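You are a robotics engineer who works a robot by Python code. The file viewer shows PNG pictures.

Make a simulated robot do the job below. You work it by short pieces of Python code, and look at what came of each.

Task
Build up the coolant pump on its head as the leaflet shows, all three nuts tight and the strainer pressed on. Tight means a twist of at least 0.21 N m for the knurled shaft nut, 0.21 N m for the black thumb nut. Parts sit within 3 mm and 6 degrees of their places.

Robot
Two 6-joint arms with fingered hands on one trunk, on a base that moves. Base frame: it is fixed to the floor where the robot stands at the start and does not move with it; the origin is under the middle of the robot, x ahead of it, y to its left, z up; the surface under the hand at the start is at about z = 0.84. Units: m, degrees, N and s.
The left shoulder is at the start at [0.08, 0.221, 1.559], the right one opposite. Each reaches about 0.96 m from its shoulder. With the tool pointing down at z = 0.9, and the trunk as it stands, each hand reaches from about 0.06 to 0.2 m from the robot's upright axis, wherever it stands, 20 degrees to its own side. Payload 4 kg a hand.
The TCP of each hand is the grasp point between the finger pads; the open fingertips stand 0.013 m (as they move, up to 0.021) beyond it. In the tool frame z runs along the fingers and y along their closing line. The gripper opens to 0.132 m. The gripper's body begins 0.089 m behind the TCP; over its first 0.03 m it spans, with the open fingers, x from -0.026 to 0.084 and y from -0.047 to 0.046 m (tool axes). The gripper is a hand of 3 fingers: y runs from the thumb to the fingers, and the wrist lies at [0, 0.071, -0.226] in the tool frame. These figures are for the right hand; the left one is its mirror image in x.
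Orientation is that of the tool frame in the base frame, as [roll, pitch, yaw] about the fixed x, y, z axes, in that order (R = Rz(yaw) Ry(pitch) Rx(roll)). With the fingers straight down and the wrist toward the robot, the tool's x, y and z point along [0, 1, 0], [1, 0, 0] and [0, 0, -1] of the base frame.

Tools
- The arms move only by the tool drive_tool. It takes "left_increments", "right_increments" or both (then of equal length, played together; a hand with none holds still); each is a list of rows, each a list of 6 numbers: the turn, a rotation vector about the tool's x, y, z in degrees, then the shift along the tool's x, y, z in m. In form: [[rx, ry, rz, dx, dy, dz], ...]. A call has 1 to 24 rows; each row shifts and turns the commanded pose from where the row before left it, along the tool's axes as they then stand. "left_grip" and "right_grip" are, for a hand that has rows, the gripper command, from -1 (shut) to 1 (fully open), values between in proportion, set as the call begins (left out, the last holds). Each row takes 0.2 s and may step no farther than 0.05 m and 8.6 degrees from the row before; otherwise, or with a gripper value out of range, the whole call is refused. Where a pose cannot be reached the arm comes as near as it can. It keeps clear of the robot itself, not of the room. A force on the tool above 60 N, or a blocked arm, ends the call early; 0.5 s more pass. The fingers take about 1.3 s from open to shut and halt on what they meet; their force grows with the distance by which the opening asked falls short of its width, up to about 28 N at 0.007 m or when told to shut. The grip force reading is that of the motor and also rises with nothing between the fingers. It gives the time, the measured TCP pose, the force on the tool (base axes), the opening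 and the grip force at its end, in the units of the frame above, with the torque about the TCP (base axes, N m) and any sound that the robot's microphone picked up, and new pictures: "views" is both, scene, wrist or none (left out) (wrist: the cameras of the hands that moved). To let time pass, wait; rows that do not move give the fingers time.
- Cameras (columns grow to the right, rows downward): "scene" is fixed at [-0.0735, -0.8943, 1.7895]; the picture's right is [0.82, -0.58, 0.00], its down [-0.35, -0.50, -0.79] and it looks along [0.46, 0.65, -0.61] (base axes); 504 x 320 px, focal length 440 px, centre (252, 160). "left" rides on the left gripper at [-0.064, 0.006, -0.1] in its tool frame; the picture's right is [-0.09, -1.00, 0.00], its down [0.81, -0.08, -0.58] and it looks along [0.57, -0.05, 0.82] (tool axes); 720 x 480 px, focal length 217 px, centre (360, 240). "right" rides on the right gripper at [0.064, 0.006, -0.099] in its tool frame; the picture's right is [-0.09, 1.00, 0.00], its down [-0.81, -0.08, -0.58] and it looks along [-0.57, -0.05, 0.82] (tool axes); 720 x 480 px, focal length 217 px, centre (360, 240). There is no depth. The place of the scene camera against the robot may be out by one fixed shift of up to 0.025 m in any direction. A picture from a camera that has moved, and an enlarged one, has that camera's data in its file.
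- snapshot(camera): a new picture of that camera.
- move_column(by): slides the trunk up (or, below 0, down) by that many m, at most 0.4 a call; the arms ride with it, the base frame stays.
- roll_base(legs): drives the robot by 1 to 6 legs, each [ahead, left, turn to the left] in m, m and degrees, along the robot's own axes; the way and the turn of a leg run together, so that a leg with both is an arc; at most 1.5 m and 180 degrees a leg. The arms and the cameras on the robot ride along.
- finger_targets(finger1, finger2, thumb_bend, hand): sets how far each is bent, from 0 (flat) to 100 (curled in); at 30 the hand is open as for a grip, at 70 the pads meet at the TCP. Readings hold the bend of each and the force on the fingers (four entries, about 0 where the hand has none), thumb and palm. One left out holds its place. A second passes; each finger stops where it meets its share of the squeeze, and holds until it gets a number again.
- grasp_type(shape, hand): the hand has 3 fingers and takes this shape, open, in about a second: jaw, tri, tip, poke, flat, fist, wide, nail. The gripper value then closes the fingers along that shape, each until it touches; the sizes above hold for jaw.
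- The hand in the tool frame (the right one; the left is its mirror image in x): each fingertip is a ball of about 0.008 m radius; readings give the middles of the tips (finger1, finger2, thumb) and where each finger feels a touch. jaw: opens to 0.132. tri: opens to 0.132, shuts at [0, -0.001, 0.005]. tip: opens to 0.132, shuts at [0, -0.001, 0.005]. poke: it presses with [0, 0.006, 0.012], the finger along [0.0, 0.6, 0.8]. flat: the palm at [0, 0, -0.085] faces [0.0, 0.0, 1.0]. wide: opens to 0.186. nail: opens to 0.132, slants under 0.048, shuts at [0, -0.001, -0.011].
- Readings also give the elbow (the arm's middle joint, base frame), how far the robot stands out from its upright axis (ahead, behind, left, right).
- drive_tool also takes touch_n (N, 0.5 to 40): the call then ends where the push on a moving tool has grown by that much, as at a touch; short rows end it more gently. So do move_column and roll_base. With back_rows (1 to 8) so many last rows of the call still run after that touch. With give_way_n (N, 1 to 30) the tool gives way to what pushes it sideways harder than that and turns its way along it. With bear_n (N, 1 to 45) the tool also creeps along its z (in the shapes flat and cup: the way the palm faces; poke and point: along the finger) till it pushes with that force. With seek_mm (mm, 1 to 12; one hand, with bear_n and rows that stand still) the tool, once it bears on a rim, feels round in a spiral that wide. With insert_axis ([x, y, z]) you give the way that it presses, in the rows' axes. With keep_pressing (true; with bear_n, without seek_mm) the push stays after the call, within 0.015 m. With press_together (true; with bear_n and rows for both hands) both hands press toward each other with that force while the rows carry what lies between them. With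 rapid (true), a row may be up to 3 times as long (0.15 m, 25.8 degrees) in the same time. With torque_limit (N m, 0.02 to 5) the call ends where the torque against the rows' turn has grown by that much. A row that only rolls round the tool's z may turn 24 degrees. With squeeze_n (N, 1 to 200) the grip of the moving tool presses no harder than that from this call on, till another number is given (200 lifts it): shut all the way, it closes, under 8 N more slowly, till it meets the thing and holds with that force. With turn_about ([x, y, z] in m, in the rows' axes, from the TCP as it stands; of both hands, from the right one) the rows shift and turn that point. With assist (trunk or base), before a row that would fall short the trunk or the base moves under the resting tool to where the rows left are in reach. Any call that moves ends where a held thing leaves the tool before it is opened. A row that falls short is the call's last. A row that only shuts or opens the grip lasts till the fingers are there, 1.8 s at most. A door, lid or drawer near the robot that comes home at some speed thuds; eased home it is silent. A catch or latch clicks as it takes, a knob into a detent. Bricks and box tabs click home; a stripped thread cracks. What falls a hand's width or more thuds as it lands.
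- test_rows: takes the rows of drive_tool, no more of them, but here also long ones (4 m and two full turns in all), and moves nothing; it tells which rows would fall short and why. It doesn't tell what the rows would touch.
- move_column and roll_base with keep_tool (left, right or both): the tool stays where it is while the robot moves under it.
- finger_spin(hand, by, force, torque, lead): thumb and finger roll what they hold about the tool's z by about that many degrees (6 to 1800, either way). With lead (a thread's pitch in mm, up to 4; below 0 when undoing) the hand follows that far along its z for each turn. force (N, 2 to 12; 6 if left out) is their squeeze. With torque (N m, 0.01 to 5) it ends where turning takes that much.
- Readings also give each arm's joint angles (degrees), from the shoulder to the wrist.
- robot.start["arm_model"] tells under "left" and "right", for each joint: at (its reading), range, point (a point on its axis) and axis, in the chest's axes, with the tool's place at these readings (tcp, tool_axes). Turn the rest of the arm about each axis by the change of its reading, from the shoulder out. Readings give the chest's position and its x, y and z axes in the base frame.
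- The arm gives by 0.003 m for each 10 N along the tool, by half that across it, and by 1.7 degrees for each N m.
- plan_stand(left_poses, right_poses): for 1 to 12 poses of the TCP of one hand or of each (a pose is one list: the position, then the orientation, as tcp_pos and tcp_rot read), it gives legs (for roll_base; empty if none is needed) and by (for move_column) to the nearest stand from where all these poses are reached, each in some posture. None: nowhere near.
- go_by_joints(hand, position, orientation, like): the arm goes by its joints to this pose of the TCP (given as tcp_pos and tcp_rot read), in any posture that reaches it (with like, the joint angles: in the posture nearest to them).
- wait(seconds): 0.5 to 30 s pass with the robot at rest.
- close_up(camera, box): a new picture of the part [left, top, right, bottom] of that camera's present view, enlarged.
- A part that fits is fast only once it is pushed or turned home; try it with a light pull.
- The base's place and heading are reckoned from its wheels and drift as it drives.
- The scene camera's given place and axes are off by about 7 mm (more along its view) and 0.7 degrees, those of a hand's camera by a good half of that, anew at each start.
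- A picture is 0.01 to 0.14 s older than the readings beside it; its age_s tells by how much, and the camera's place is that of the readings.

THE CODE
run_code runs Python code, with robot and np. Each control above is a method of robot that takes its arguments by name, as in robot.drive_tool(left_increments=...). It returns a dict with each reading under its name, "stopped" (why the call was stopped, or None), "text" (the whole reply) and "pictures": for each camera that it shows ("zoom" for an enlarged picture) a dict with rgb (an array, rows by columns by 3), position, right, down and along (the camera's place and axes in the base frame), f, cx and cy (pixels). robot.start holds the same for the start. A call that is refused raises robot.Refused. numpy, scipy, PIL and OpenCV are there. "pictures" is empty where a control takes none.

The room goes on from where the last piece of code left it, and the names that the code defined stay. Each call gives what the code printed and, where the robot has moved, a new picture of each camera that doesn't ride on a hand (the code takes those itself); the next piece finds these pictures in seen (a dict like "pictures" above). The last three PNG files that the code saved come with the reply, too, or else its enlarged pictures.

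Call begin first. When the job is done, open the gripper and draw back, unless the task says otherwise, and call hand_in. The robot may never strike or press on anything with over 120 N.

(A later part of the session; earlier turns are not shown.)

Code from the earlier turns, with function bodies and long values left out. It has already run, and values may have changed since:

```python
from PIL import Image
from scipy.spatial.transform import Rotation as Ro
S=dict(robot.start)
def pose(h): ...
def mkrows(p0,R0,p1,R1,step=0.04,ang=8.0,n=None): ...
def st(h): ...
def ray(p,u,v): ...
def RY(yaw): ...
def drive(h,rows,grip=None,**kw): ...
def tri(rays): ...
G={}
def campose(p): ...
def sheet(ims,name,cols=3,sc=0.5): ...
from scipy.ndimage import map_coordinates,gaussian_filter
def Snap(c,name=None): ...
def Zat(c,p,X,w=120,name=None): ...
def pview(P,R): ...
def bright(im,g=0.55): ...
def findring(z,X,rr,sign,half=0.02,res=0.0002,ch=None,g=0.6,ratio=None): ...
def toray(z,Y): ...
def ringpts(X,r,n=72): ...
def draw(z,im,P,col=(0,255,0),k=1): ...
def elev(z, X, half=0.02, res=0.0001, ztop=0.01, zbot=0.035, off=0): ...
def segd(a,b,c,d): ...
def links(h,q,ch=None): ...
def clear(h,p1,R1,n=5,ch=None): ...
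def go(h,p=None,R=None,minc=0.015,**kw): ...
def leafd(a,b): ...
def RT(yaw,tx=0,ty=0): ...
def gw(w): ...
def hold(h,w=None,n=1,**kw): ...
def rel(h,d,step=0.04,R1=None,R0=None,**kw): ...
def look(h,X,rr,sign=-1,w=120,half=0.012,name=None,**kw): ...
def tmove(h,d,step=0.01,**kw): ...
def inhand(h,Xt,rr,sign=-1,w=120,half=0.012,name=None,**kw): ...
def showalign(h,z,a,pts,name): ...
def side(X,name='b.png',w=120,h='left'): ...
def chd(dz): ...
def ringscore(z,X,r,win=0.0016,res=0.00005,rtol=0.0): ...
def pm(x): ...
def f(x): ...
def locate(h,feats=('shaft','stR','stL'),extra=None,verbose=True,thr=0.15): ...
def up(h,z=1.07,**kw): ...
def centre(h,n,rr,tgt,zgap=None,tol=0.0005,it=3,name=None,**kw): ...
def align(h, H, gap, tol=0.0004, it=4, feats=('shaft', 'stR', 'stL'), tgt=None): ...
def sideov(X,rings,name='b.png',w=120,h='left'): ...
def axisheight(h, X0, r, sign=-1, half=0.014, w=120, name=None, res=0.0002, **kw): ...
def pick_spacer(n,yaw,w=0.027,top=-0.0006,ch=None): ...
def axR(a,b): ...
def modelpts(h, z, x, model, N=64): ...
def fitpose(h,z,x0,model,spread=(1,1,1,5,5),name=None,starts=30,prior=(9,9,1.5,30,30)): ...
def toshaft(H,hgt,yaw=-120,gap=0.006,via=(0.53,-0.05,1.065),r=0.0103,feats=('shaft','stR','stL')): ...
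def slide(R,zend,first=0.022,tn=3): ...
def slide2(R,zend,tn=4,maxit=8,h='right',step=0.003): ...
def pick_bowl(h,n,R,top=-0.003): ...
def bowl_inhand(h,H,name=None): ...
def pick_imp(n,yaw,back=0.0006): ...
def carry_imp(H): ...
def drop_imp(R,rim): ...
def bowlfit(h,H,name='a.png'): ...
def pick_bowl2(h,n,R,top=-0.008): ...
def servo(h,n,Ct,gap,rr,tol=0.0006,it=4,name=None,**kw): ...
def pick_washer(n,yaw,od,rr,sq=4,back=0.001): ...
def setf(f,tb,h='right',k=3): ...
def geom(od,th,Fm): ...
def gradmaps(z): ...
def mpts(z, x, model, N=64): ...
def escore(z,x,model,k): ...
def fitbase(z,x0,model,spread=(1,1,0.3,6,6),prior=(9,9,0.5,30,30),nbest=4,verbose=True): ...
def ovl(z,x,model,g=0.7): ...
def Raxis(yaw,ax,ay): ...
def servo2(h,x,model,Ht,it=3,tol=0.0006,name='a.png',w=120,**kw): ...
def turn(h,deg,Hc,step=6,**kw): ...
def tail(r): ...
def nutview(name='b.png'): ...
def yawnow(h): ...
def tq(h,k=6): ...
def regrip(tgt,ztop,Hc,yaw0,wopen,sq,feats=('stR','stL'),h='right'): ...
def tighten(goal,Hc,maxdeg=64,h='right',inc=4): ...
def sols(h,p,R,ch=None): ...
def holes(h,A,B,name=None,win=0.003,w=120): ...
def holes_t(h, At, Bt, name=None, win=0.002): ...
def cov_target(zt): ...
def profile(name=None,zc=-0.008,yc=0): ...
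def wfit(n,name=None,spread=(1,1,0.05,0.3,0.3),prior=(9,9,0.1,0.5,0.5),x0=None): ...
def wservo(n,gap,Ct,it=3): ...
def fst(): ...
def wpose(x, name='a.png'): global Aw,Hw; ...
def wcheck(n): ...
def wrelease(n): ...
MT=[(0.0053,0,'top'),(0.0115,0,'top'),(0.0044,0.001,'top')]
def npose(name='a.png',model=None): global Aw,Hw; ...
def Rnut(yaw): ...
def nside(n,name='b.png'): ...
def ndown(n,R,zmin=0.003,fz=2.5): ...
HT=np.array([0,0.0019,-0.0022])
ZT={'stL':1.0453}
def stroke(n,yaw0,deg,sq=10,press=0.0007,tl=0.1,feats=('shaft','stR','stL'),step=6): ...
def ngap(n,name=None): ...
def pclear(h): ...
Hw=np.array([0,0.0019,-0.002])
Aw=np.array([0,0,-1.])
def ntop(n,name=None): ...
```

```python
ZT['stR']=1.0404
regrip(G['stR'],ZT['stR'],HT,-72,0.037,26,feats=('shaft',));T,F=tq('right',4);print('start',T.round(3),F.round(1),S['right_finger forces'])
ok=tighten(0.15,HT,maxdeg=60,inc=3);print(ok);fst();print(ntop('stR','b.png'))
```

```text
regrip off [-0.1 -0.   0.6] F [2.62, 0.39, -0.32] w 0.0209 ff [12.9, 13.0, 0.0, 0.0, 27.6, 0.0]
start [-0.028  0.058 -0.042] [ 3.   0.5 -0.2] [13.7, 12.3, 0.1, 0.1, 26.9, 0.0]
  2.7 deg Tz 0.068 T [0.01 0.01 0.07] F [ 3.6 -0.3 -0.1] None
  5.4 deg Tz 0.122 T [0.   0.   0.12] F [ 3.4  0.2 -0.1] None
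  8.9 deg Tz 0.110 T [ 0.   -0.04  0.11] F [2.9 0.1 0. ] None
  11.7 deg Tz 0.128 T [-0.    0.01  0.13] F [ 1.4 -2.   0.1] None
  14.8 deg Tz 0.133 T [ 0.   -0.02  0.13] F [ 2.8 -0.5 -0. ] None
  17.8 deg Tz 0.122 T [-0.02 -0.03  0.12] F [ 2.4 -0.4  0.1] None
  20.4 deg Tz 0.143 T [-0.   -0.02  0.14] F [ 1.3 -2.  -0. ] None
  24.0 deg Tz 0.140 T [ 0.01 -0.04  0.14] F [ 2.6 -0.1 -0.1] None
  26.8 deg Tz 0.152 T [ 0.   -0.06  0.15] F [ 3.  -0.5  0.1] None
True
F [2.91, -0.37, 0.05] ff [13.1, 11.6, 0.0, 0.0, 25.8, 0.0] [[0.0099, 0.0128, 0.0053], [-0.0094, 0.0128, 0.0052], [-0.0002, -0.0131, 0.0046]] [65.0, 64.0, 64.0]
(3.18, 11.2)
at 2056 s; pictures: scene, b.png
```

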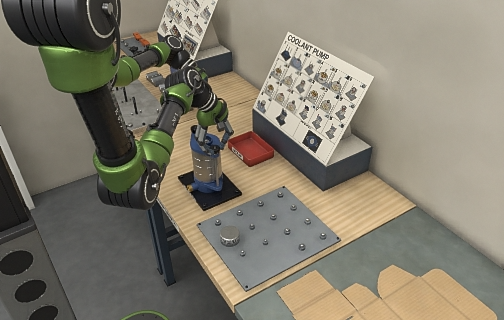

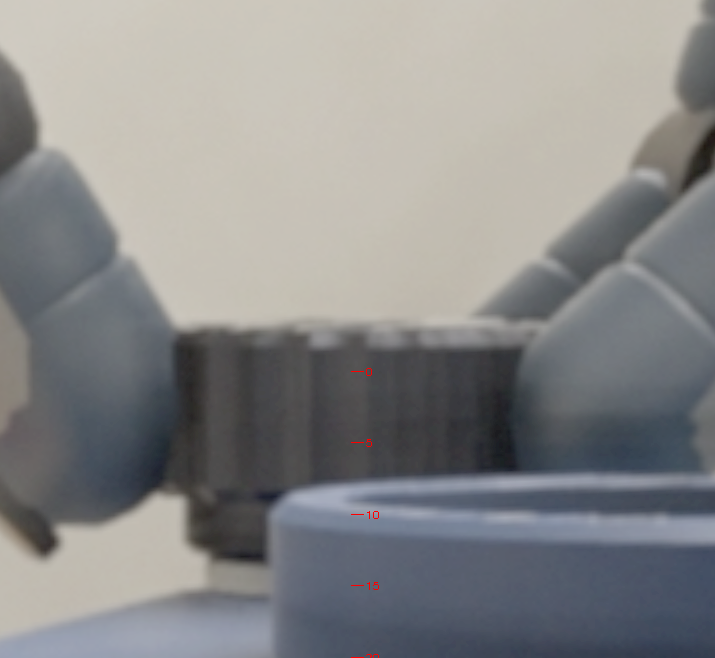

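```python
def tonut(n,yaw0,feats=('shaft',)):
    drive('right',[[0]*6],grip=gw(0.038));hold('right',n=2);up('right',1.072)
    R=RY(-100);go('right',np.r_[G[n][:2],1.074]-R@HT,R,step=0.03);R=RY(yaw0);go('right',np.r_[G[n][:2],1.066]-R@HT,R,step=0.02)
    t,R=align('right',HT,0.024,tgt=G[n],tol=0.0008,it=3,feats=feats)
    rel('right',[0,0,ZT[n]-G[n][2]-0.024],step=0.003,touch_n=3,R0=R)
    regrip(G[n],ZT[n],HT,yaw0,0.038,26,feats=feats);T,F=tq('right',4);print('start',T.round(3),F.round(1),S['right_finger forces'])
ZT['stL']=1.0404
tonut('stL',-68)
ok=tighten(0.25,HT,maxdeg=63,inc=4);print(ok);fst();nside('stL');
```

```text
locate [('shaft', np.float64(0.24))] corr [-0.28 -0.57  0.01] cost 0.6
  part-target [ 1.39  0.22 29.05] tilt [ 0.14 -0.06]
locate [('shaft', np.float64(0.24))] corr [ 0.5  -0.23 -0.08] cost 0.5
  part-target [-0.18 -0.63 25.48] tilt [0.12 0.05]
locate [('shaft', np.float64(0.24))] corr [ 0.5  -0.93 -0.1 ] cost 1.5
  part-target [-0.73  0.22 22.61] tilt [0.1  0.03]
  regrip off [-0.7 -0.1  0.1] F [2.07, -0.33, -2.73] w 0.0237 ff [12.8, 13.0, 0.0, 0.0, 25.5, 0.1]
start [-0.015  0.045 -0.053] [ 2.4 -0.1 -3.2] [12.6, 13.0, 0.0, 0.1, 25.6, 0.0]
  3.7 deg Tz 0.095 T [-0.02 -0.01  0.1 ] F [ 1.9 -1.3 -3.6] None
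  7.8 deg Tz 0.158 T [-0.02  0.02  0.16] F [-2.  -1.8 -4.2] None
  11.2 deg Tz 0.180 T [-0.03 -0.    0.18] F [-0.7 -3.  -4.4] None
  15.5 deg Tz 0.170 T [-0.    0.    0.17] F [-2.1 -1.9 -4.6] None
  19.8 deg Tz 0.153 T [-0.01  0.02  0.15] F [-0.  -2.9 -4.1] None
  23.4 deg Tz 0.190 T [-0.03  0.    0.19] F [-0.5 -3.4 -4.1] None
  27.8 deg Tz 0.203 T [-0.   0.   0.2] F [-2.6 -2.4 -4.5] None
  31.6 deg Tz 0.195 T [-0.01  0.01  0.2 ] F [-2.2 -2.  -3.7] None
  35.0 deg Tz 0.210 T [-0.01  0.    0.21] F [-3.2 -2.5 -4.4] None
  39.4 deg Tz 0.215 T [0.01 0.02 0.22] F [-2.8 -1.9 -4.1] None
  43.4 deg Tz 0.228 T [-0.    0.01  0.23] F [-2.5 -1.4 -5.9] None
  47.2 deg Tz 0.245 T [-0.   -0.    0.24] F [-2.2 -2.8 -4.5] None
  51.2 deg Tz 0.217 T [-0.02  0.02  0.22] F [-2.3 -2.4 -3.8] None
  55.2 deg Tz 0.253 T [-0.02  0.01  0.25] F [-2.8 -2.8 -4.6] None
True
F [-2.84, -2.75, -4.7] ff [15.6, 11.4, 0.1, 0.0, 22.8, 0.1] [[0.0089, 0.0128, 0.0046], [-0.0087, 0.0134, 0.0053], [0.0, -0.0128, 0.0031]] [65.0, 64.0, 63.0]
at 2117 s; pictures: scene, b.png
```

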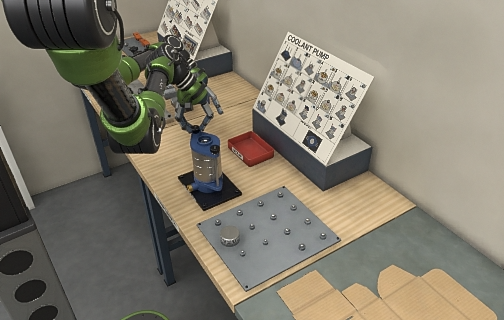

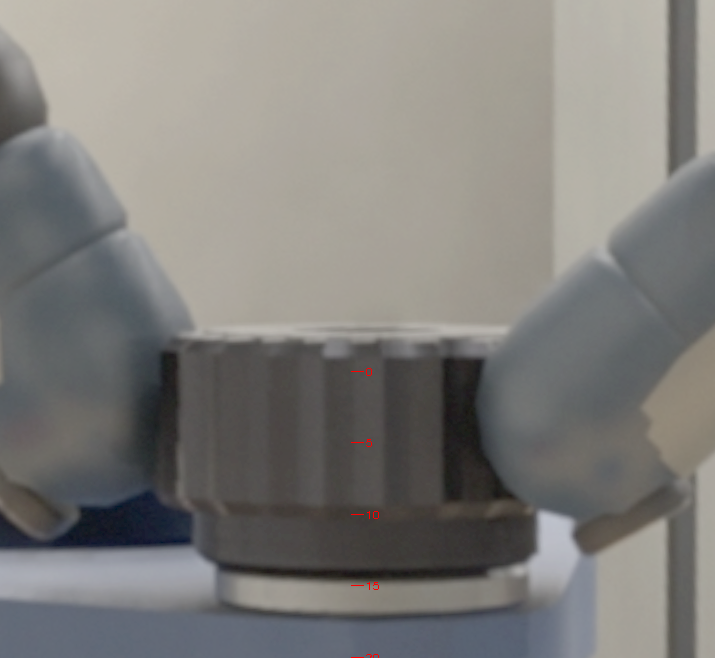

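```python
tonut('stR',-70)
ok=tighten(0.32,HT,maxdeg=62,inc=4);print(ok);fst();print(ntop('stR','b.png'))
```

```text
locate [('shaft', np.float64(0.24))] corr [ 0.42 -0.18 -0.18] cost 0.4
  part-target [ 0.18  1.78 27.42] tilt [0.04 0.36]
locate [('shaft', np.float64(0.24))] corr [-0.14  0.25  0.22] cost 0.2
  part-target [ 0.01  0.24 24.5 ] tilt [0.14 0.43]
  regrip off [-0.3 -0.1  0.2] F [1.52, 0.46, -0.07] w 0.0225 ff [12.5, 11.4, 0.0, 0.0, 24.6, 0.0]
start [-0.02   0.032  0.02 ] [ 1.7  0.4 -0. ] [12.5, 11.4, 0.0, 0.0, 24.6, 0.1]
  3.7 deg Tz 0.155 T [-0.01  0.06  0.16] F [ 0.   1.8 -0. ] None
  7.6 deg Tz 0.193 T [-0.01  0.02  0.19] F [-0.1  1.4 -0. ] None
  11.7 deg Tz 0.200 T [-0.02  0.02  0.2 ] F [-0.   2.4  0. ] None
  15.6 deg Tz 0.205 T [-0.02  0.02  0.2 ] F [-1.9 -0.9  0.1] None
  19.5 deg Tz 0.220 T [-0.01  0.01  0.22] F [-2.2 -1.  -0.3] None
  23.7 deg Tz 0.230 T [0.   0.04 0.23] F [-1.9 -0.3 -0.2] None
  27.3 deg Tz 0.242 T [-0.01  0.    0.24] F [0.  1.9 0.2] None
  31.3 deg Tz 0.245 T [0.   0.01 0.24] F [-0.6  1.1  0.2] None
  35.0 deg Tz 0.263 T [-0.    0.01  0.26] F [-1.8 -0.9 -0.1] None
  39.2 deg Tz 0.273 T [-0.03  0.01  0.27] F [-2.5 -0.8 -0.1] None
  43.3 deg Tz 0.282 T [-0.    0.    0.28] F [-0.8  1.4 -0. ] None
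  47.2 deg Tz 0.290 T [-0.02  0.02  0.29] F [-2.1 -0.9  0.1] None
  51.3 deg Tz 0.295 T [-0.   -0.02  0.3 ] F [-0.4  1.9  0. ] None
  55.2 deg Tz 0.318 T [-0.02  0.01  0.32] F [-0.1  2.3  0. ] None
  59.0 deg Tz 0.333 T [-0.01  0.01  0.33] F [-0.4  1.6 -0. ] None
True
F [-0.07, 1.74, 0.22] ff [15.5, 13.8, 0.0, 0.1, 25.4, 0.0] [[0.0078, 0.0132, 0.0035], [-0.0089, 0.0136, 0.0038], [0.0014, -0.0129, 0.0037]] [65.0, 64.0, 63.0]
(3.04, 11.13)
at 2182 s; pictures: scene, b.png
```

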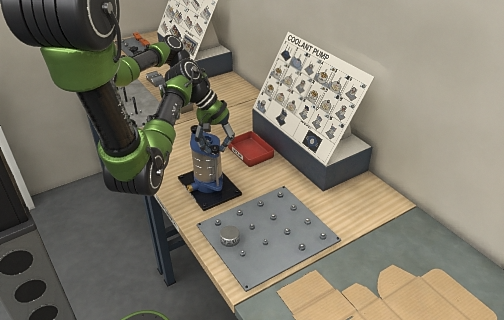

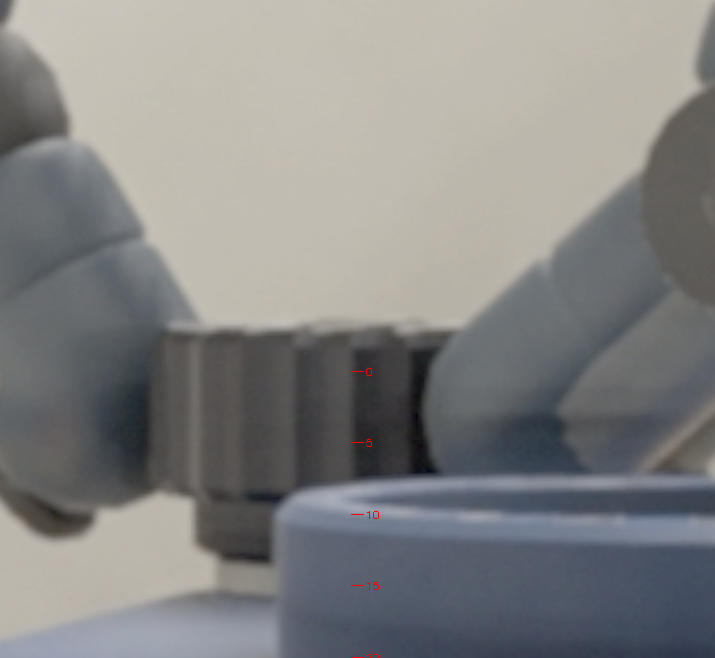

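```python
tonut('stL',-68)
ok=tighten(0.42,HT,maxdeg=63,inc=4);print(ok);fst();nside('stL');
```

```text
locate [('shaft', np.float64(0.24))] corr [ 0.22  0.06 -0.03] cost 0.1
  part-target [ 0.39 -0.52 26.74] tilt [-0.04 -0.13]
locate [('shaft', np.float64(0.24))] corr [-0.39  0.52  0.08] cost 0.7
  part-target [-0.54 -0.38 23.51] tilt [-0.11 -0.06]
  regrip off [-0.3  0.7  1.1] F [2.56, 1.48, 0.33] w 0.0233 ff [11.8, 11.9, 0.0, 0.0, 25.6, 0.1]
start [-0.015  0.025  0.075] [ 2.4  1.4 -0. ] [11.8, 11.7, 0.0, 0.0, 25.7, 0.1]
!! stopped in row 4 (right hand): the torque grew by the amount asked; the commanded pose is now the measured one
  3.0 deg Tz 0.203 T [-0.    0.02  0.2 ] F [3.1 0.  0.1] stopped in row 4 (right hand): the torque grew by the amount asked; the commanded pose is now the measured one
  7.0 deg Tz 0.235 T [-0.    0.02  0.24] F [0.8 0.5 0. ] None
  11.0 deg Tz 0.112 T [-0.    0.01  0.11] F [-1.  -4.7  0.2] None
  15.1 deg Tz 0.203 T [-0.01 -0.    0.2 ] F [ 0.2 -5.9  0.1] None
  18.7 deg Tz 0.255 T [0.   0.01 0.26] F [-1.1 -5.3  0.3] None
  22.8 deg Tz 0.315 T [-0.01 -0.01  0.32] F [ 0.6 -7.1  0.1] None
  26.8 deg Tz 0.338 T [-0.04 -0.01  0.34] F [-1.8 -8.7  0.1] None
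  30.7 deg Tz 0.358 T [-0.04  0.01  0.36] F [-1.9 -8.1 -0. ] None
  34.6 deg Tz 0.395 T [-0.03  0.02  0.4 ] F [-3.9 -7.2  0.1] None
  38.6 deg Tz 0.347 T [-0.03  0.03  0.35] F [-2.1 -9.   0.1] None
  42.9 deg Tz 0.378 T [-0.03  0.02  0.38] F [-2.1 -8.6  2. ] None
  46.9 deg Tz 0.407 T [-0.02  0.02  0.41] F [-3.5 -8.1 -0. ] None
  50.7 deg Tz 0.405 T [-0.    0.02  0.4 ] F [-3.3 -7.6  1.2] None
  54.9 deg Tz 0.220 T [-0.02  0.03  0.22] F [-5.8 -9.7 -0. ] None
  58.8 deg Tz 0.242 T [-0.04  0.02  0.24] F [ -7.4 -11.2  -0.1] None
  62.8 deg Tz 0.312 T [0.   0.06 0.31] F [-9.6 -8.5  1. ] None
  66.6 deg Tz 0.350 T [-0.01  0.05  0.35] F [ -9.5 -11.    0.9] None
False
F [-9.57, -10.84, 0.87] ff [13.6, 17.0, 0.0, 0.1, 22.2, 0.0] [[0.0078, 0.0094, 0.0032], [-0.0102, 0.0162, 0.0041], [-0.0008, -0.0113, 0.0039]] [68.0, 63.0, 64.0]
at 2252 s; pictures: scene, b.png
```

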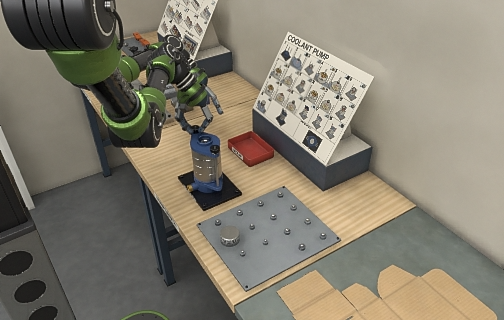

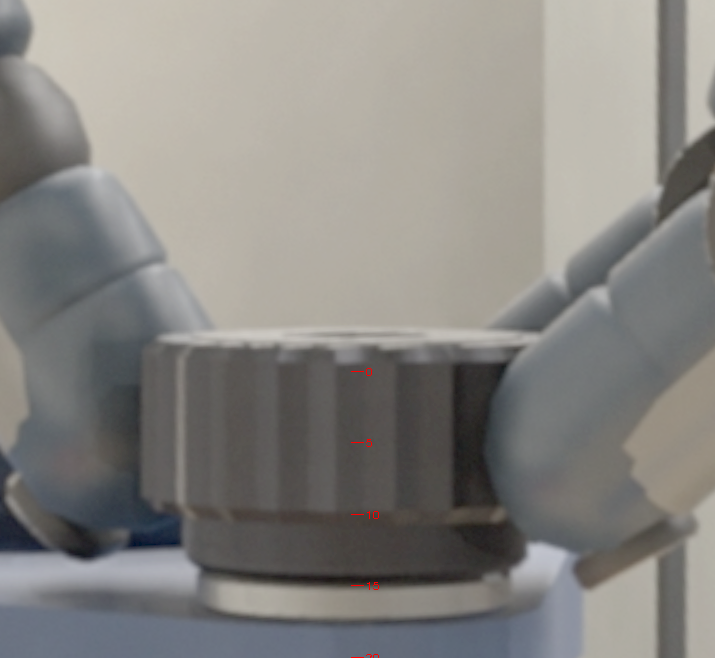

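```python
drive('right',[[0]*6],grip=gw(0.040));hold('right',n=3);st('right');fst()
def knurl(n,name=None):
    # angle of the 24-tooth pattern about the vertical (deg, base frame, modulo 15) and the nut's centre
    p=Snap('right');X=np.r_[G[n][:2],ZT[n]];z=Zat('right',p,X,120)
    x=fitbase(z,np.r_[X*1000,0,0],MT[:2],spread=(1.2,1.2,0.05,0.2,0.2),prior=(9,9,0.1,0.3,0.3),nbest=2,verbose=False);c=x[:3]/1000
    t,R=z['tool'];a0=np.arctan2(-R[1,0],-R[0,0]);A=a0+np.radians(np.linspace(-30,30,241)[:-1]);o,C=campose(z);I=z['rgb'].astype(float).mean(2);acc=0
    for rr in(0.0138,0.0141,0.0144):
        P=c+np.c_[rr*np.cos(A),rr*np.sin(A),0*A];q=(P-o)@C
        v=map_coordinates(I,[z['cy']+z['f']*q[:,1]/q[:,2]-0.5,z['cx']+z['f']*q[:,0]/q[:,2]-0.5],order=1);v=v-v.mean();acc=acc+(v*np.exp(1j*24*A)).mean()
    if name: Image.fromarray(ovl(z,x,MT[:2],0.6)).save(name)
    return round(float(np.degrees(np.angle(acc))/24%15),1),round(float(abs(acc)),1),(R.T@(c-t)*1000).round(1)
print(knurl('stL','a.png'));nside('stL');
```

```text
right pos [0.4564 0.1567 1.0375] rot [179.6, -1.3, -133.5] F [-0.2, -0.7, -0.7] T [-0.02, 0.0, -0.02] w 0.0388 gf 0.0 J [-52.7, 25.2, 0.0, 71.0, -40.0, -99.7, -90.0] stop None
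F [-0.14, -0.36, -0.07] ff [0.0, 0.0, 0.1, 0.0, 0.0, 0.1] [[0.0078, 0.0094, 0.0032], [-0.0102, 0.0162, 0.0041], [-0.0008, -0.0113, 0.0039]] [58.0, 58.0, 58.0]
(4.4, 10.9, array([-5.4,  3.2, -4.7]))
at 2256 s; pictures: scene, a.png, b.png
```

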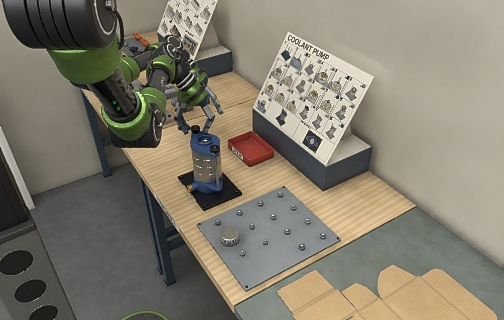

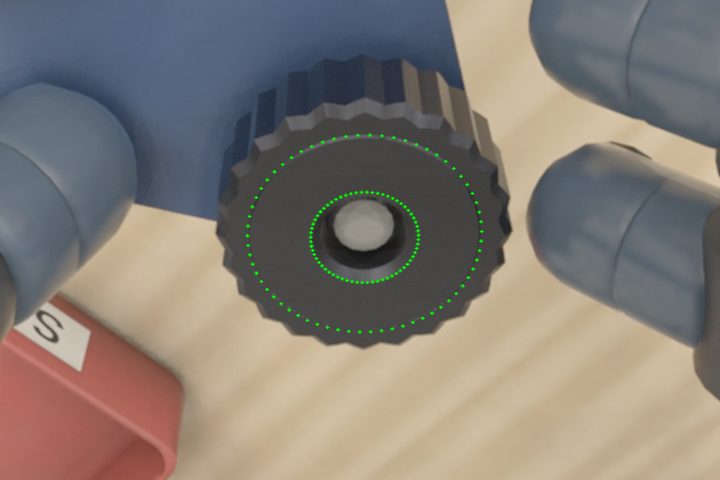

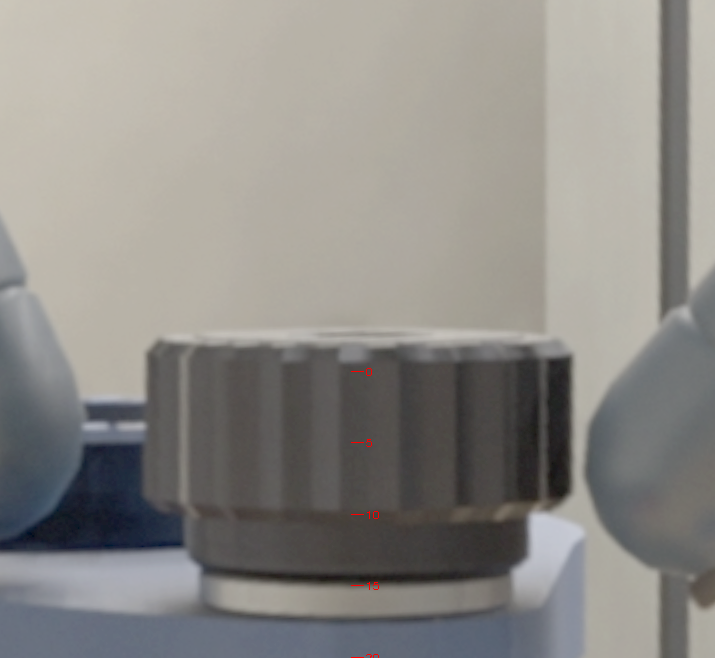

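```python
def cgrip(n,yaw0,sq=28):
    drive('right',[[0]*6],grip=gw(0.040))
    k,a,c=knurl(n);tmove('right',c/1000-HT)
    t,R=pose('right');R1=RY(yaw0);P=t+R@HT;drive('right',mkrows(t,R,P-R1@HT,R1,ang=8))
    for i in range(4):
        k,a,c=knurl(n);e=c/1000-HT
        if np.linalg.norm(e[:2])<0.0007 and abs(e[2])<0.001: break
        tmove('right',e*0.8)
    drive('right',[[0]*6],grip=-1,squeeze_n=sq);hold('right',n=5);T,F=tq('right',3);print('grip',c,'knurl',k,T.round(3),F.round(1),S['right_finger forces'])
def tighten2(n,goal,maxdeg=56,inc=3):
    y0=yawnow('right')
    while y0-yawnow('right')<maxdeg:
        r=turn('right',inc,HT,step=1);T,F=tq('right',4);k,a,c=knurl(n)
        print('  %.1f deg'%(y0-yawnow('right')),'Tz %.3f'%T[2],'F',F.round(1),'knurl',k,a,c,r['stopped'])
        if 'crack' in r['text']: print(r['text']);return False
        if T[2]>goal: return True
        if np.linalg.norm(F[:2])>3.5:
            t,R=pose('right');d=R.T@np.r_[np.clip(F[:2]*0.00015,-0.001,0.001),0];drive('right',[[0,0,0]+list(map(float,d))])
        if np.linalg.norm(F)>12: return False
    return False
cgrip('stL',-72)
ok=tighten2('stL',0.45,maxdeg=30);print(ok);fst();nside('stL');
```

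```text
grip [-0.2  2.  -1.3] knurl 4.6 [-0.007  0.043 -0.12 ] [ 2.6  0.1 -0.1] [12.0, 17.0, 0.0, 0.0, 28.4, 0.0]
  2.6 deg Tz 0.075 F [ 3.1  0.6 -0.2] knurl 4.5 14.0 [-0.8  2.5 -1.8] None
  5.0 deg Tz 0.183 F [ 2.4 -0.9 -0. ] knurl 4.0 13.4 [-1.1  2.5 -1.9] None
  7.7 deg Tz 0.220 F [ 1.1 -2.6  0. ] knurl 3.4 9.0 [-1.1  2.4 -2.4] None
  10.8 deg Tz 0.280 F [ 2.8 -3.5 -0.2] knurl 3.4 10.8 [-1.1  2.3 -2.3] None
  13.9 deg Tz 0.290 F [ 0.6 -2.8  0. ] knurl 3.6 6.6 [-0.9  2.3 -2.7] None
  16.8 deg Tz 0.335 F [-1.3 -2.2  0.1] knurl 3.6 5.8 [-1.   2.4 -2.8] None
  19.9 deg Tz 0.385 F [-1.9 -2.   0.2] knurl 2.1 13.2 [-1.8  2.5 -2. ] None
  22.8 deg Tz 0.420 F [-2.1 -1.9 -0.3] knurl 0.0 6.7 [-1.4  2.5 -2.4] None
  25.9 deg Tz 0.425 F [-0.5 -2.9 -0.1] knurl 12.2 8.5 [-1.2  2.4 -2.5] None
  29.1 deg Tz 0.320 F [-4.  -4.   0.3] knurl 11.9 4.6 [-2.6  2.5 -1.6] None
  32.3 deg Tz 0.133 F [-5.5 -5.6 -0.1] knurl 11.8 3.0 [-3.8  2.  -2.1] None
False
F [-5.62, -5.39, -0.07] ff [11.7, 19.0, 0.0, 0.1, 24.2, 0.0] [[0.0082, 0.0102, 0.0041], [-0.0103, 0.0155, 0.0052], [-0.0023, -0.013, 0.0041]] [67.0, 63.0, 64.0]
at 2299 s; pictures: scene, b.png
```

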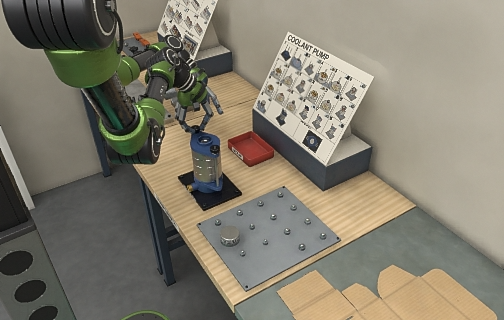

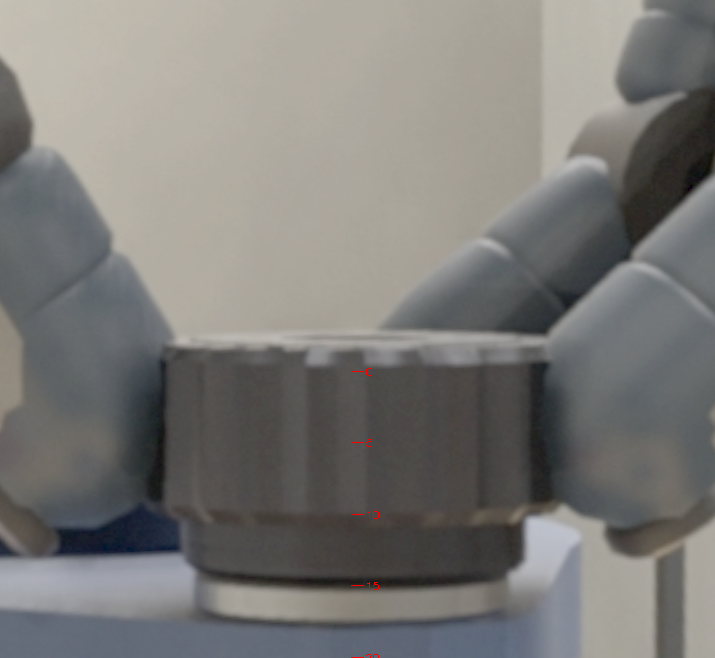

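```python
drive('right',[[0]*6],grip=gw(0.040));hold('right',n=2);print('stL knurl',knurl('stL'));up('right',1.072)
n='stR';R=RY(-100);go('right',np.r_[G[n][:2],1.074]-R@HT,R,step=0.03);R=RY(-74);go('right',np.r_[G[n][:2],1.066]-R@HT,R,step=0.02)
t,R=align('right',HT,0.024,tgt=G[n],tol=0.0008,it=3,feats=('shaft',))
rel('right',[0,0,ZT[n]-G[n][2]-0.024],step=0.003,touch_n=3,R0=R)
cgrip('stR',-74)
ok=tighten2('stR',0.385,maxdeg=36);print(ok);fst();nside('stR');
```

```text
stL knurl (11.9, 12.6, array([-3.6,  1.7, -2.5]))
locate [('shaft', np.float64(0.24))] corr [-0.08 -0.51 -0.37] cost 0.6
  part-target [ 3.16  0.73 26.86] tilt [ 0.27 -0.07]
locate [('shaft', np.float64(0.24))] corr [0.24 0.6  0.44] cost 1.0
  part-target [-0.68 -1.67 24.14] tilt [ 0.27 -0.01]
locate [('shaft', np.float64(0.24))] corr [ 0.05  0.   -0.  ] cost 0.0
  part-target [-0.25  1.25 22.44] tilt [ 0.26 -0.02]
grip [-0.1  2.1 -1.8] knurl 14.5 [-0.003  0.03  -0.017] [ 2.2  0.7 -0. ] [12.5, 14.4, 0.0, 0.0, 26.3, 0.0]
  2.9 deg Tz -0.010 F [ 2.3 -1.6  0. ] knurl 0.1 7.4 [-0.5  2.3 -2.4] None
  5.6 deg Tz 0.135 F [ 1.3 -2.4 -0.1] knurl 0.2 4.4 [-0.5  2.3 -2.7] None
  8.5 deg Tz 0.215 F [ 1.1 -5.3 -0. ] knurl 14.7 3.2 [-1.3  2.1 -2.3] None
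  11.6 deg Tz 0.237 F [ 1.1 -2.6  0.1] knurl 14.4 5.2 [-1.6  1.9 -2.6] None
  14.4 deg Tz 0.290 F [ 0.3 -4.1 -0.1] knurl 13.9 3.6 [-1.3  1.9 -3.2] None
  17.4 deg Tz 0.315 F [-0.3 -3.8  0. ] knurl 14.1 4.1 [-1.7  1.9 -2.9] None
  20.3 deg Tz 0.350 F [ 0.5 -1.8  0. ] knurl 14.2 2.6 [-1.4  1.8 -3. ] None
  23.3 deg Tz 0.370 F [-2.  -1.   0.1] knurl 11.9 3.1 [-1.5  2.1 -2.8] None
  26.3 deg Tz 0.370 F [-0.2  1.6 -2.2] knurl 9.4 3.2 [-1.5  2.1 -2.5] None
  29.6 deg Tz 0.307 F [-2.1 -1.1  0. ] knurl 9.6 1.9 [-2.7  2.3 -1.8] None
  32.9 deg Tz 0.100 F [-2.7 -2.  -0.1] knurl 9.5 2.2 [-4.4  2.3 -1.8] None
  35.6 deg Tz 0.148 F [-1.9 -4.2  0.1] knurl 9.6 4.7 [-4.1  2.3 -2.3] None
  38.6 deg Tz 0.198 F [-3.2 -3.8  0.1] knurl 14.3 0.3 [-4.8  2.4 -2.3] None
False
F [-3.03, -3.82, 0.5] ff [8.3, 18.8, 0.0, 0.1, 22.2, 0.0] [[0.0085, 0.0104, 0.0029], [-0.0106, 0.0155, 0.0051], [-0.0014, -0.0121, 0.0034]] [67.0, 63.0, 64.0]
at 2359 s; pictures: scene, b.png
```

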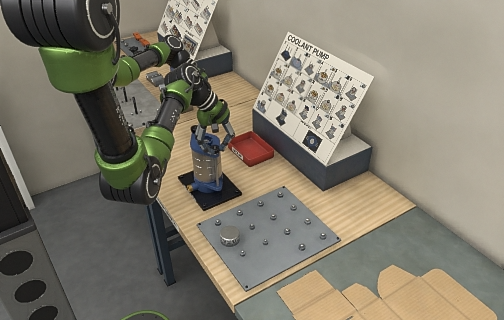

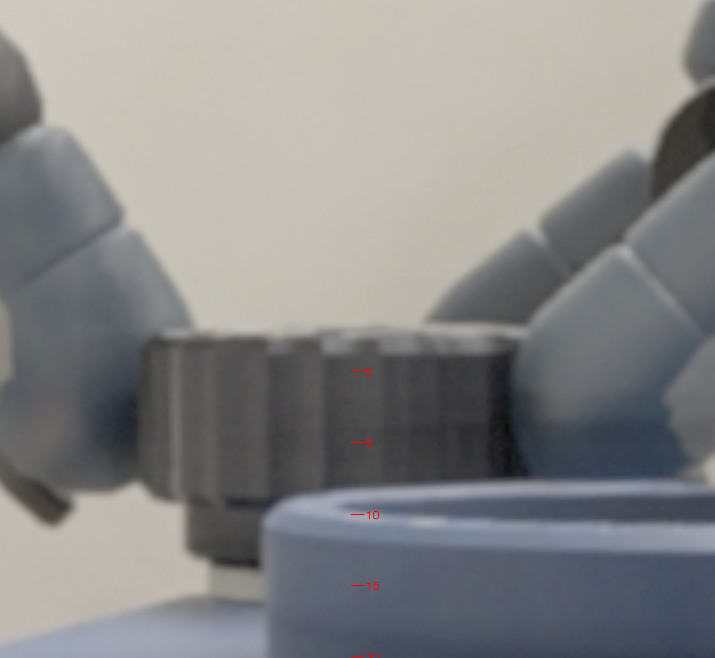

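```python
drive('right',[[0]*6],grip=gw(0.040));hold('right',n=2);print('stR knurl',knurl('stR','c.png'));up('right',1.08)
go('right',[0.43,-0.08,1.06],RY(-110),step=0.03)
hold('right',0.09)
go('right',G['str']+[0,0,0.06],RY(-120));st('right')
p=Snap('right');SV=[Zat('right',p,G['str'],180)]
go('right',G['str']+[0.03,-0.10,0.03],RT(-112,0,-20));st('right')
p=Snap('right');SV.append(Zat('right',p,G['str']-[0,0,0.012],150))
Image.fromarray(SV[0]['rgb']).save('a.png');Image.fromarray(bright(SV[1]['rgb'],0.8)[::-1,::-1]).save('b.png')
```

```text
stR knurl (10.4, 3.2, array([-3.5,  2.3, -3.8]))
right pos [ 0.3728 -0.1394  0.9436] rot [-179.9, -0.3, -119.8] F [0.4, 0.6, 0.2] T [-0.01, 0.01, 0.01] w 0.0883 gf 0.1 J [-27.1, -18.3, 0.0, 106.3, -35.7, -68.0, -115.3] stop None
right hand would fall short: row 3 (row 3: joint 6 at its end (1 is at the shoulder); short by 0.005 m and 1.0 degrees; another posture of the arm reaches the last pose; with assist the robot looks for a place from which the rows are in reach)
right fingertips at the last pose, as now bent (base frame): [[0.349, -0.232, 0.904], [0.358, -0.211, 0.912], [0.452, -0.262, 0.909]]
Traceback (most recent call last):
  File "code227", line 6, in <module>
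    go('right',G['str']+[0.03,-0.10,0.03],RT(-112,0,-20));st('right')
    ~~^^^^^^^^^^^^^^^^^^^^^^^^^^^^^^^^^^^^^^^^^^^^^^^^^^^
  File "code33", line 27, in go
    return mv(h,p,R,**kw)
  File "code5", line 22, in mv
    if not ok: print(t); raise RuntimeError('unreachable')
                         ^^^^^^^^^^^^^^^^^^^^^^^^^^^^^^^^^
RuntimeError: unreachable
at 2369 s; pictures: scene, c.png
```

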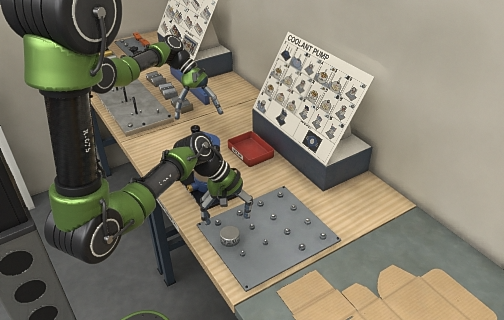

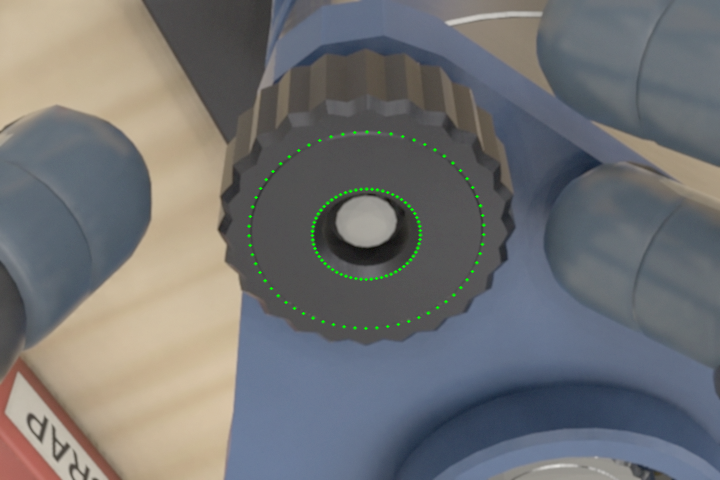

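```python
go('right',G['str']+[0.0,-0.10,0.03],RT(-125,0,-17));st('right')
p=Snap('right');SV.append(Zat('right',p,G['str']-[0,0,0.012],150));print(p['position'])
Image.fromarray(SV[0]['rgb']).save('a.png');Image.fromarray(bright(SV[1]['rgb'],0.8)[::-1,::-1]).save('b.png')
```

```text
right pos [ 0.3717 -0.2421  0.9121] rot [180.0, 17.1, -125.3] F [-0.3, 0.2, 0.0] T [0.02, -0.02, 0.01] w 0.0883 gf 0.1 J [10.2, -26.2, 0.0, 104.6, -6.7, -35.8, -144.7] stop None
[ 0.31   -0.3161  0.9973]
at 2371 s; pictures: scene, a.png, b.png
```

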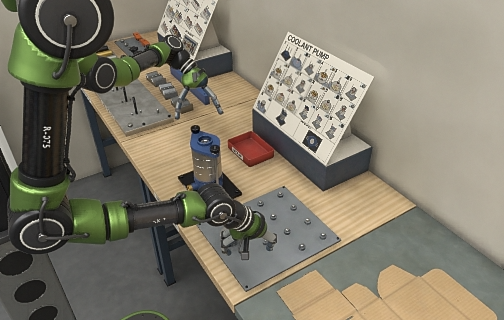

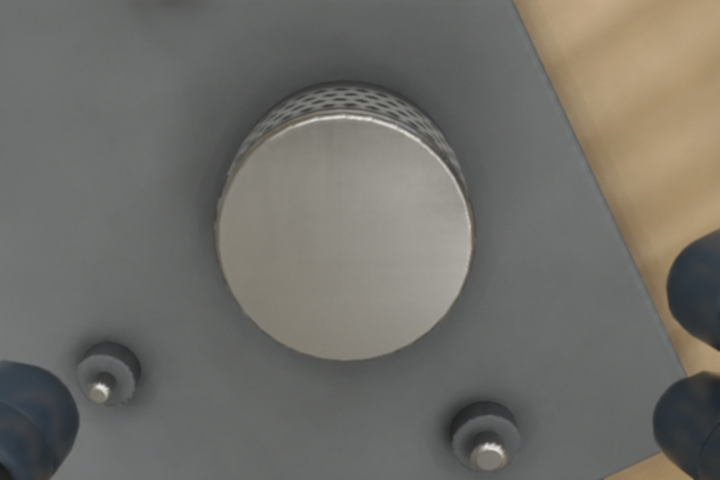

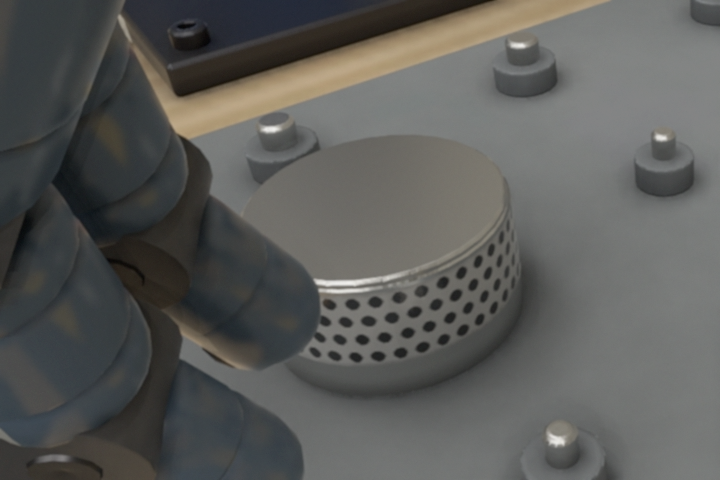

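```python
X,e=tri([ray(SV[0],346,236),ray(SV[1],345,268)]);print(X,e)
rays=[];ims=[]
for z in SV:
    Y,r,s_,im=ringscore(z,X,0.0258,win=0.003,res=0.00015,rtol=0.0012);print(Y,r,s_);rays.append(toray(z,Y));ims.append(im)
X,e=tri(rays);print(X,e)
sheet(ims,'a.png',2,2)
Image.fromarray(elev(SV[1],X,half=0.035,res=0.0001,ztop=0.02,zbot=0.05)).save('b.png')
```

```text
[ 0.3758 -0.1414  0.8764] [0.0002381353824466411, 0.0002381353824467323]
[ 0.3771 -0.1393  0.8764] 0.026999999999999986 0.24454075750541193
[ 0.3777 -0.1384  0.8764] 0.026999999999999986 0.1403731842926002
[ 0.3771 -0.1396  0.8772] [0.00016976473308101533, 0.00016976473308088306]
at 2371 s; pictures: a.png, b.png
```

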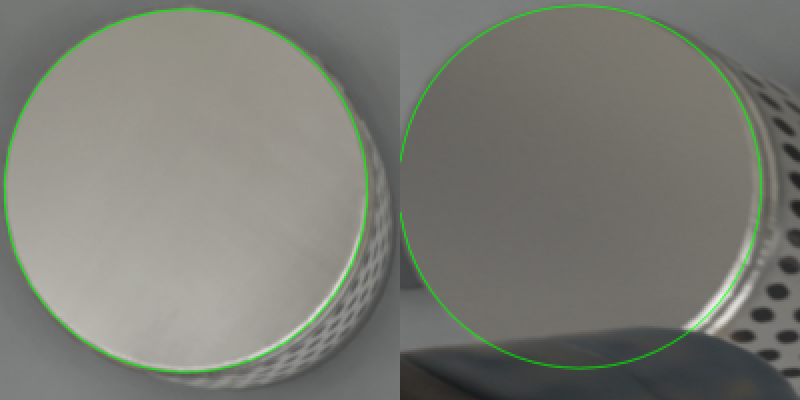

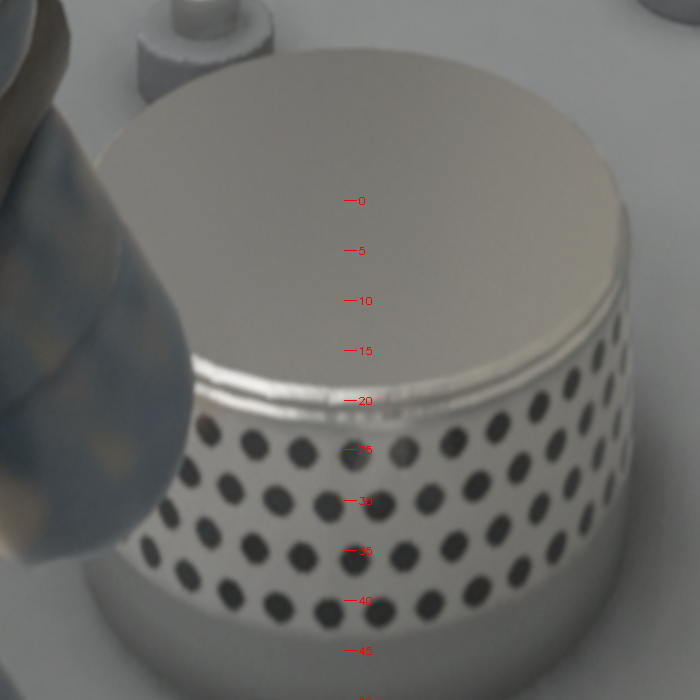

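```python
G['str']=np.array([0.3771,-0.1396,0.877]);MR=[(0.027,0,'top')]
Rn=RY(-120);go('right',G['str']+[0,-0.04,0.07],Rn);drive('right',[[0]*6],grip=gw(0.066),squeeze_n=14)
go('right',G['str']+[0,0,0.06],Rn);go('right',G['str']+[0,0,0.024],Rn,step=0.012)
kw=dict(spread=(1.5,1.5,0.1,0.3,0.3),prior=(9,9,0.2,0.5,0.5))
x,e=servo2('right',np.r_[G['str']*1000,0,0],MR,np.array([0,0.0008,0.02]),name='c.png',w=180,**kw)
r=tmove('right',[0,0,0.0255],step=0.003,touch_n=3);st('right')
x,e=servo2('right',x,MR,np.array([0,0.0008,-0.005]),it=2,name='a.png',w=210,**kw)
drive('right',[[0]*6],grip=-1,squeeze_n=14);hold('right',n=4);fst();print(S['right_fingertips'])
tmove('right',[0,0,-0.03],step=0.005,touch_n=8);hold('right',n=3);fst()
def spose(name='a.png'):
    global Hw,Aw
    p=Snap('right');t,R=p['tool'];X=t+R@Hw;a=R@Aw
    x0=np.r_[X*1000,np.degrees(np.arcsin(a[0])),np.degrees(np.arcsin(a[1]))]
    z=Zat('right',p,X,210);x=fitbase(z,x0,MR,spread=(0.7,0.7,0.5,1.5,1.5),prior=(9,9,1,10,10),nbest=4);t,R=z['tool']
    Hw=R.T@(x[:3]/1000-t);Aw=R.T@(Ro.from_rotvec(np.radians([-x[4],x[3],0])).as_matrix()[:,2])
    print('  Hw',(Hw*1000).round(2),'tilt about x %.1f y %.1f'%(np.degrees(np.arctan2(-Aw[1],-Aw[2])),np.degrees(np.arcsin(Aw[0]))))
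    if name: Image.fromarray(ovl(z,x,MR,0.9)).save(name)
    return x
Hw=np.array([0,0.0008,-0.005]);Aw=np.array([0,0,-1.]);x=spose('b.png')
```

```text
fit [(-39.3, [377.5, -139.2, 876.9, 0.4, 0.3]), (-39.3, [377.5, -139.2, 876.9, 0.4, 0.3]), (-39.3, [377.5, -139.2, 876.9, 0.4, 0.3])]
   e [-0.77 -1.89  3.44]
fit [(-39.1, [378.3, -137.8, 876.9, 0.1, 0.2]), (-39.1, [378.3, -137.8, 876.9, 0.1, 0.2]), (-39.1, [378.3, -137.8, 876.9, 0.1, 0.2])]
   e [-0.4   0.99  1.29]
fit [(-39.5, [376.6, -138.5, 876.9, -0.0, 0.1]), (-39.5, [376.6, -138.5, 876.9, -0.0, 0.1]), (-39.5, [376.6, -138.5, 876.9, -0.0, 0.1])]
   e [-0.27 -0.35  0.07]
right pos [ 0.3784 -0.1406  0.8713] rot [-180.0, 0.1, -119.7] F [0.0, 1.0, -0.5] T [-0.01, -0.01, 0.03] w 0.0657 gf 0.0 J [-26.0, -15.3, 0.0, 91.8, -38.9, -57.8, -108.3] stop None
fit [(-39.2, [376.9, -139.3, 876.9, -0.2, 0.1]), (-39.2, [376.9, -139.3, 876.9, -0.2, 0.1]), (-39.2, [376.9, -139.3, 876.9, -0.2, 0.1])]
   e [-0.16  0.62 -0.12]
fit [(-39.5, [376.9, -139.3, 876.8, -0.3, 0.0]), (-39.5, [376.9, -139.3, 876.8, -0.4, 0.0]), (-39.5, [376.9, -139.3, 876.8, -0.3, 0.0])]
   e [-0.12  0.2  -0.5 ]
F [0.2, -0.15, -0.13] ff [6.9, 6.4, 0.0, 0.0, 13.2, 0.0] [[0.0099, 0.027, 0.0051], [-0.0083, 0.0261, 0.0048], [-0.0015, -0.0259, 0.0048]] [55.0, 56.0, 55.0]
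[[0.0121, 0.0324, 0.005], [-0.0119, 0.0314, 0.0046], [-0.0001, -0.0325, 0.0033]]
F [-0.08, -0.08, -0.18] ff [6.9, 6.5, 0.1, 0.0, 13.2, 0.0] [[0.0098, 0.0269, 0.0046], [-0.0089, 0.026, 0.0053], [-0.0011, -0.0258, 0.004]] [55.0, 56.0, 55.0]
fit [(-39.1, [376.1, -137.2, 906.7, -0.9, -0.5]), (-39.1, [376.1, -137.2, 906.7, -1.0, -0.5]), (-37.9, [376.4, -136.7, 906.7, -0.5, 0.9])]
  Hw [ 0.8   1.86 -5.16] tilt about x -0.6 y 0.7
at 2384 s; pictures: scene, c.png, a.png, b.png
```

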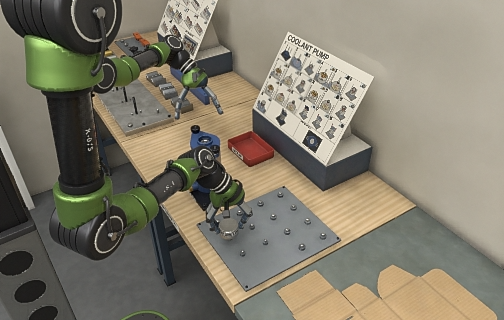

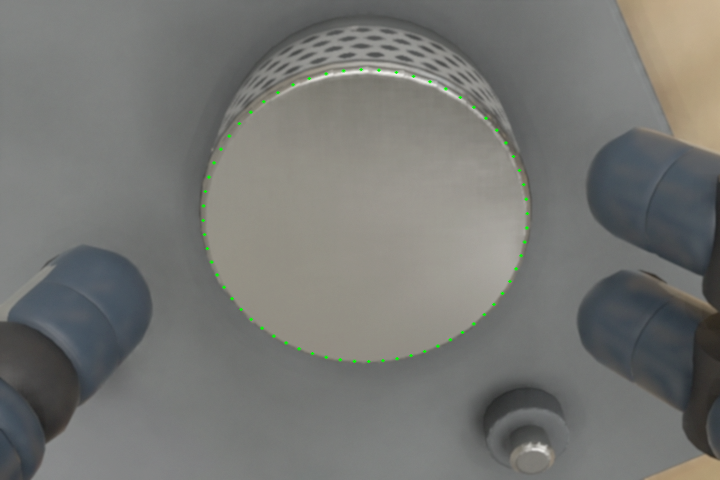

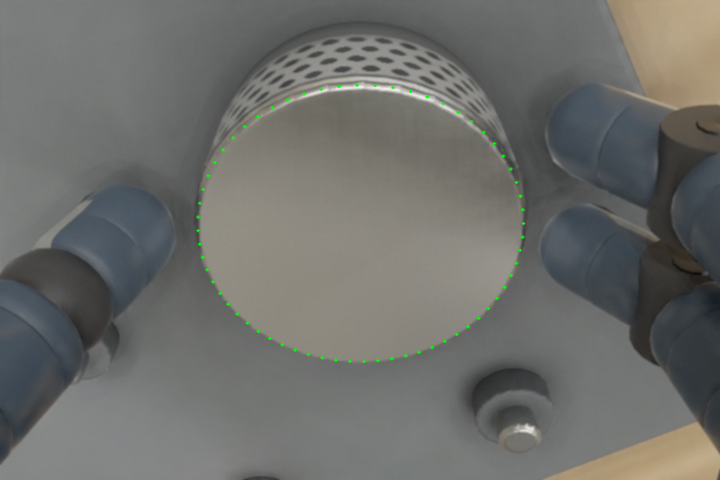

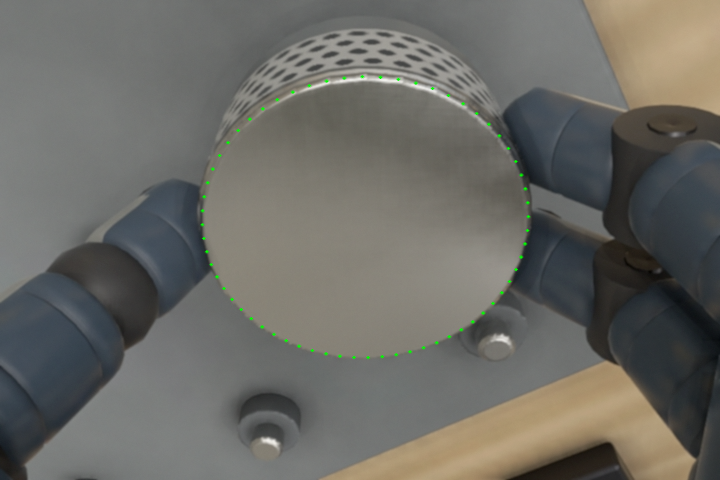

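```python
go('right',[0.40,-0.12,1.0],RY(-115),step=0.03);go('right',[0.43,-0.06,1.095],RY(-108),step=0.03)
R1=RY(-108);BC=np.array([0.4542,0.1001,1.0315])
go('right',BC+[0,0,0.065]-R1@Hw,R1,step=0.03);st('right');x=spose(None)
t,R=align('right',Hw,0.045,tgt=BC,tol=0.0006,it=3,feats=('stR',))
t,R=align('right',Hw,0.033,tgt=BC,tol=0.0006,it=3,feats=('stR',))
def sside(name='b.png'):
    z=side(BC+[0,0,0.008],None,150);im=elev(z,BC,half=0.042,res=0.0001,ztop=0.04,zbot=0.025);Image.fromarray(im).save(name);return im
sside();p=Snap('right');z=Zat('right',p,BC+[0,-0.02,0.02],300);Image.fromarray(z['rgb']).save('a.png')
```

```text
right pos [0.4532 0.1023 1.0907] rot [179.8, -0.3, -107.9] F [-0.5, -0.2, -0.7] T [-0.03, -0.02, 0.01] w 0.048 gf 13.8 J [-48.4, 13.7, 0.0, 97.3, -36.0, -92.1, -121.3] stop None
fit [(-40.7, [451.4, 102.4, 1095.7, -0.0, 0.5]), (-40.7, [451.4, 102.4, 1095.7, -0.0, 0.5]), (-40.7, [451.4, 102.4, 1095.7, -0.0, 0.5])]
  Hw [ 0.23  1.69 -5.22] tilt about x -0.4 y -0.2
locate [('stR', np.float64(0.24))] corr [ 0.22 -0.86  0.01] cost 1.1
  part-target [-2.57  1.44 64.22] tilt [-0.3  -0.21]
locate [('stR', np.float64(0.24))] corr [ 0.34 -0.29  0.03] cost 0.3
  part-target [ 0.94  0.88 45.08] tilt [-0.29 -0.16]
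locate [('stR', np.float64(0.24))] corr [-0.45 -0.46 -0.08] cost 0.7
  part-target [ 0.42 -0.88 44.68] tilt [-0.27 -0.13]
locate [('stR', np.float64(0.24))] corr [-0.39 -0.46 -0.07] cost 0.6
  part-target [ 0.37 -0.99 44.67] tilt [-0.28 -0.14]
locate [('stR', np.float64(0.24))] corr [ 1.23 -0.06  0.09] cost 1.6
  part-target [-0.56  0.88 33.34] tilt [-0.28 -0.13]
locate [('stR', np.float64(0.24))] corr [ 0.75 -0.58  0.06] cost 1.3
  part-target [-0.09  0.01 33.03] tilt [-0.25 -0.15]
at 2393 s; pictures: scene, b.png, a.png
```

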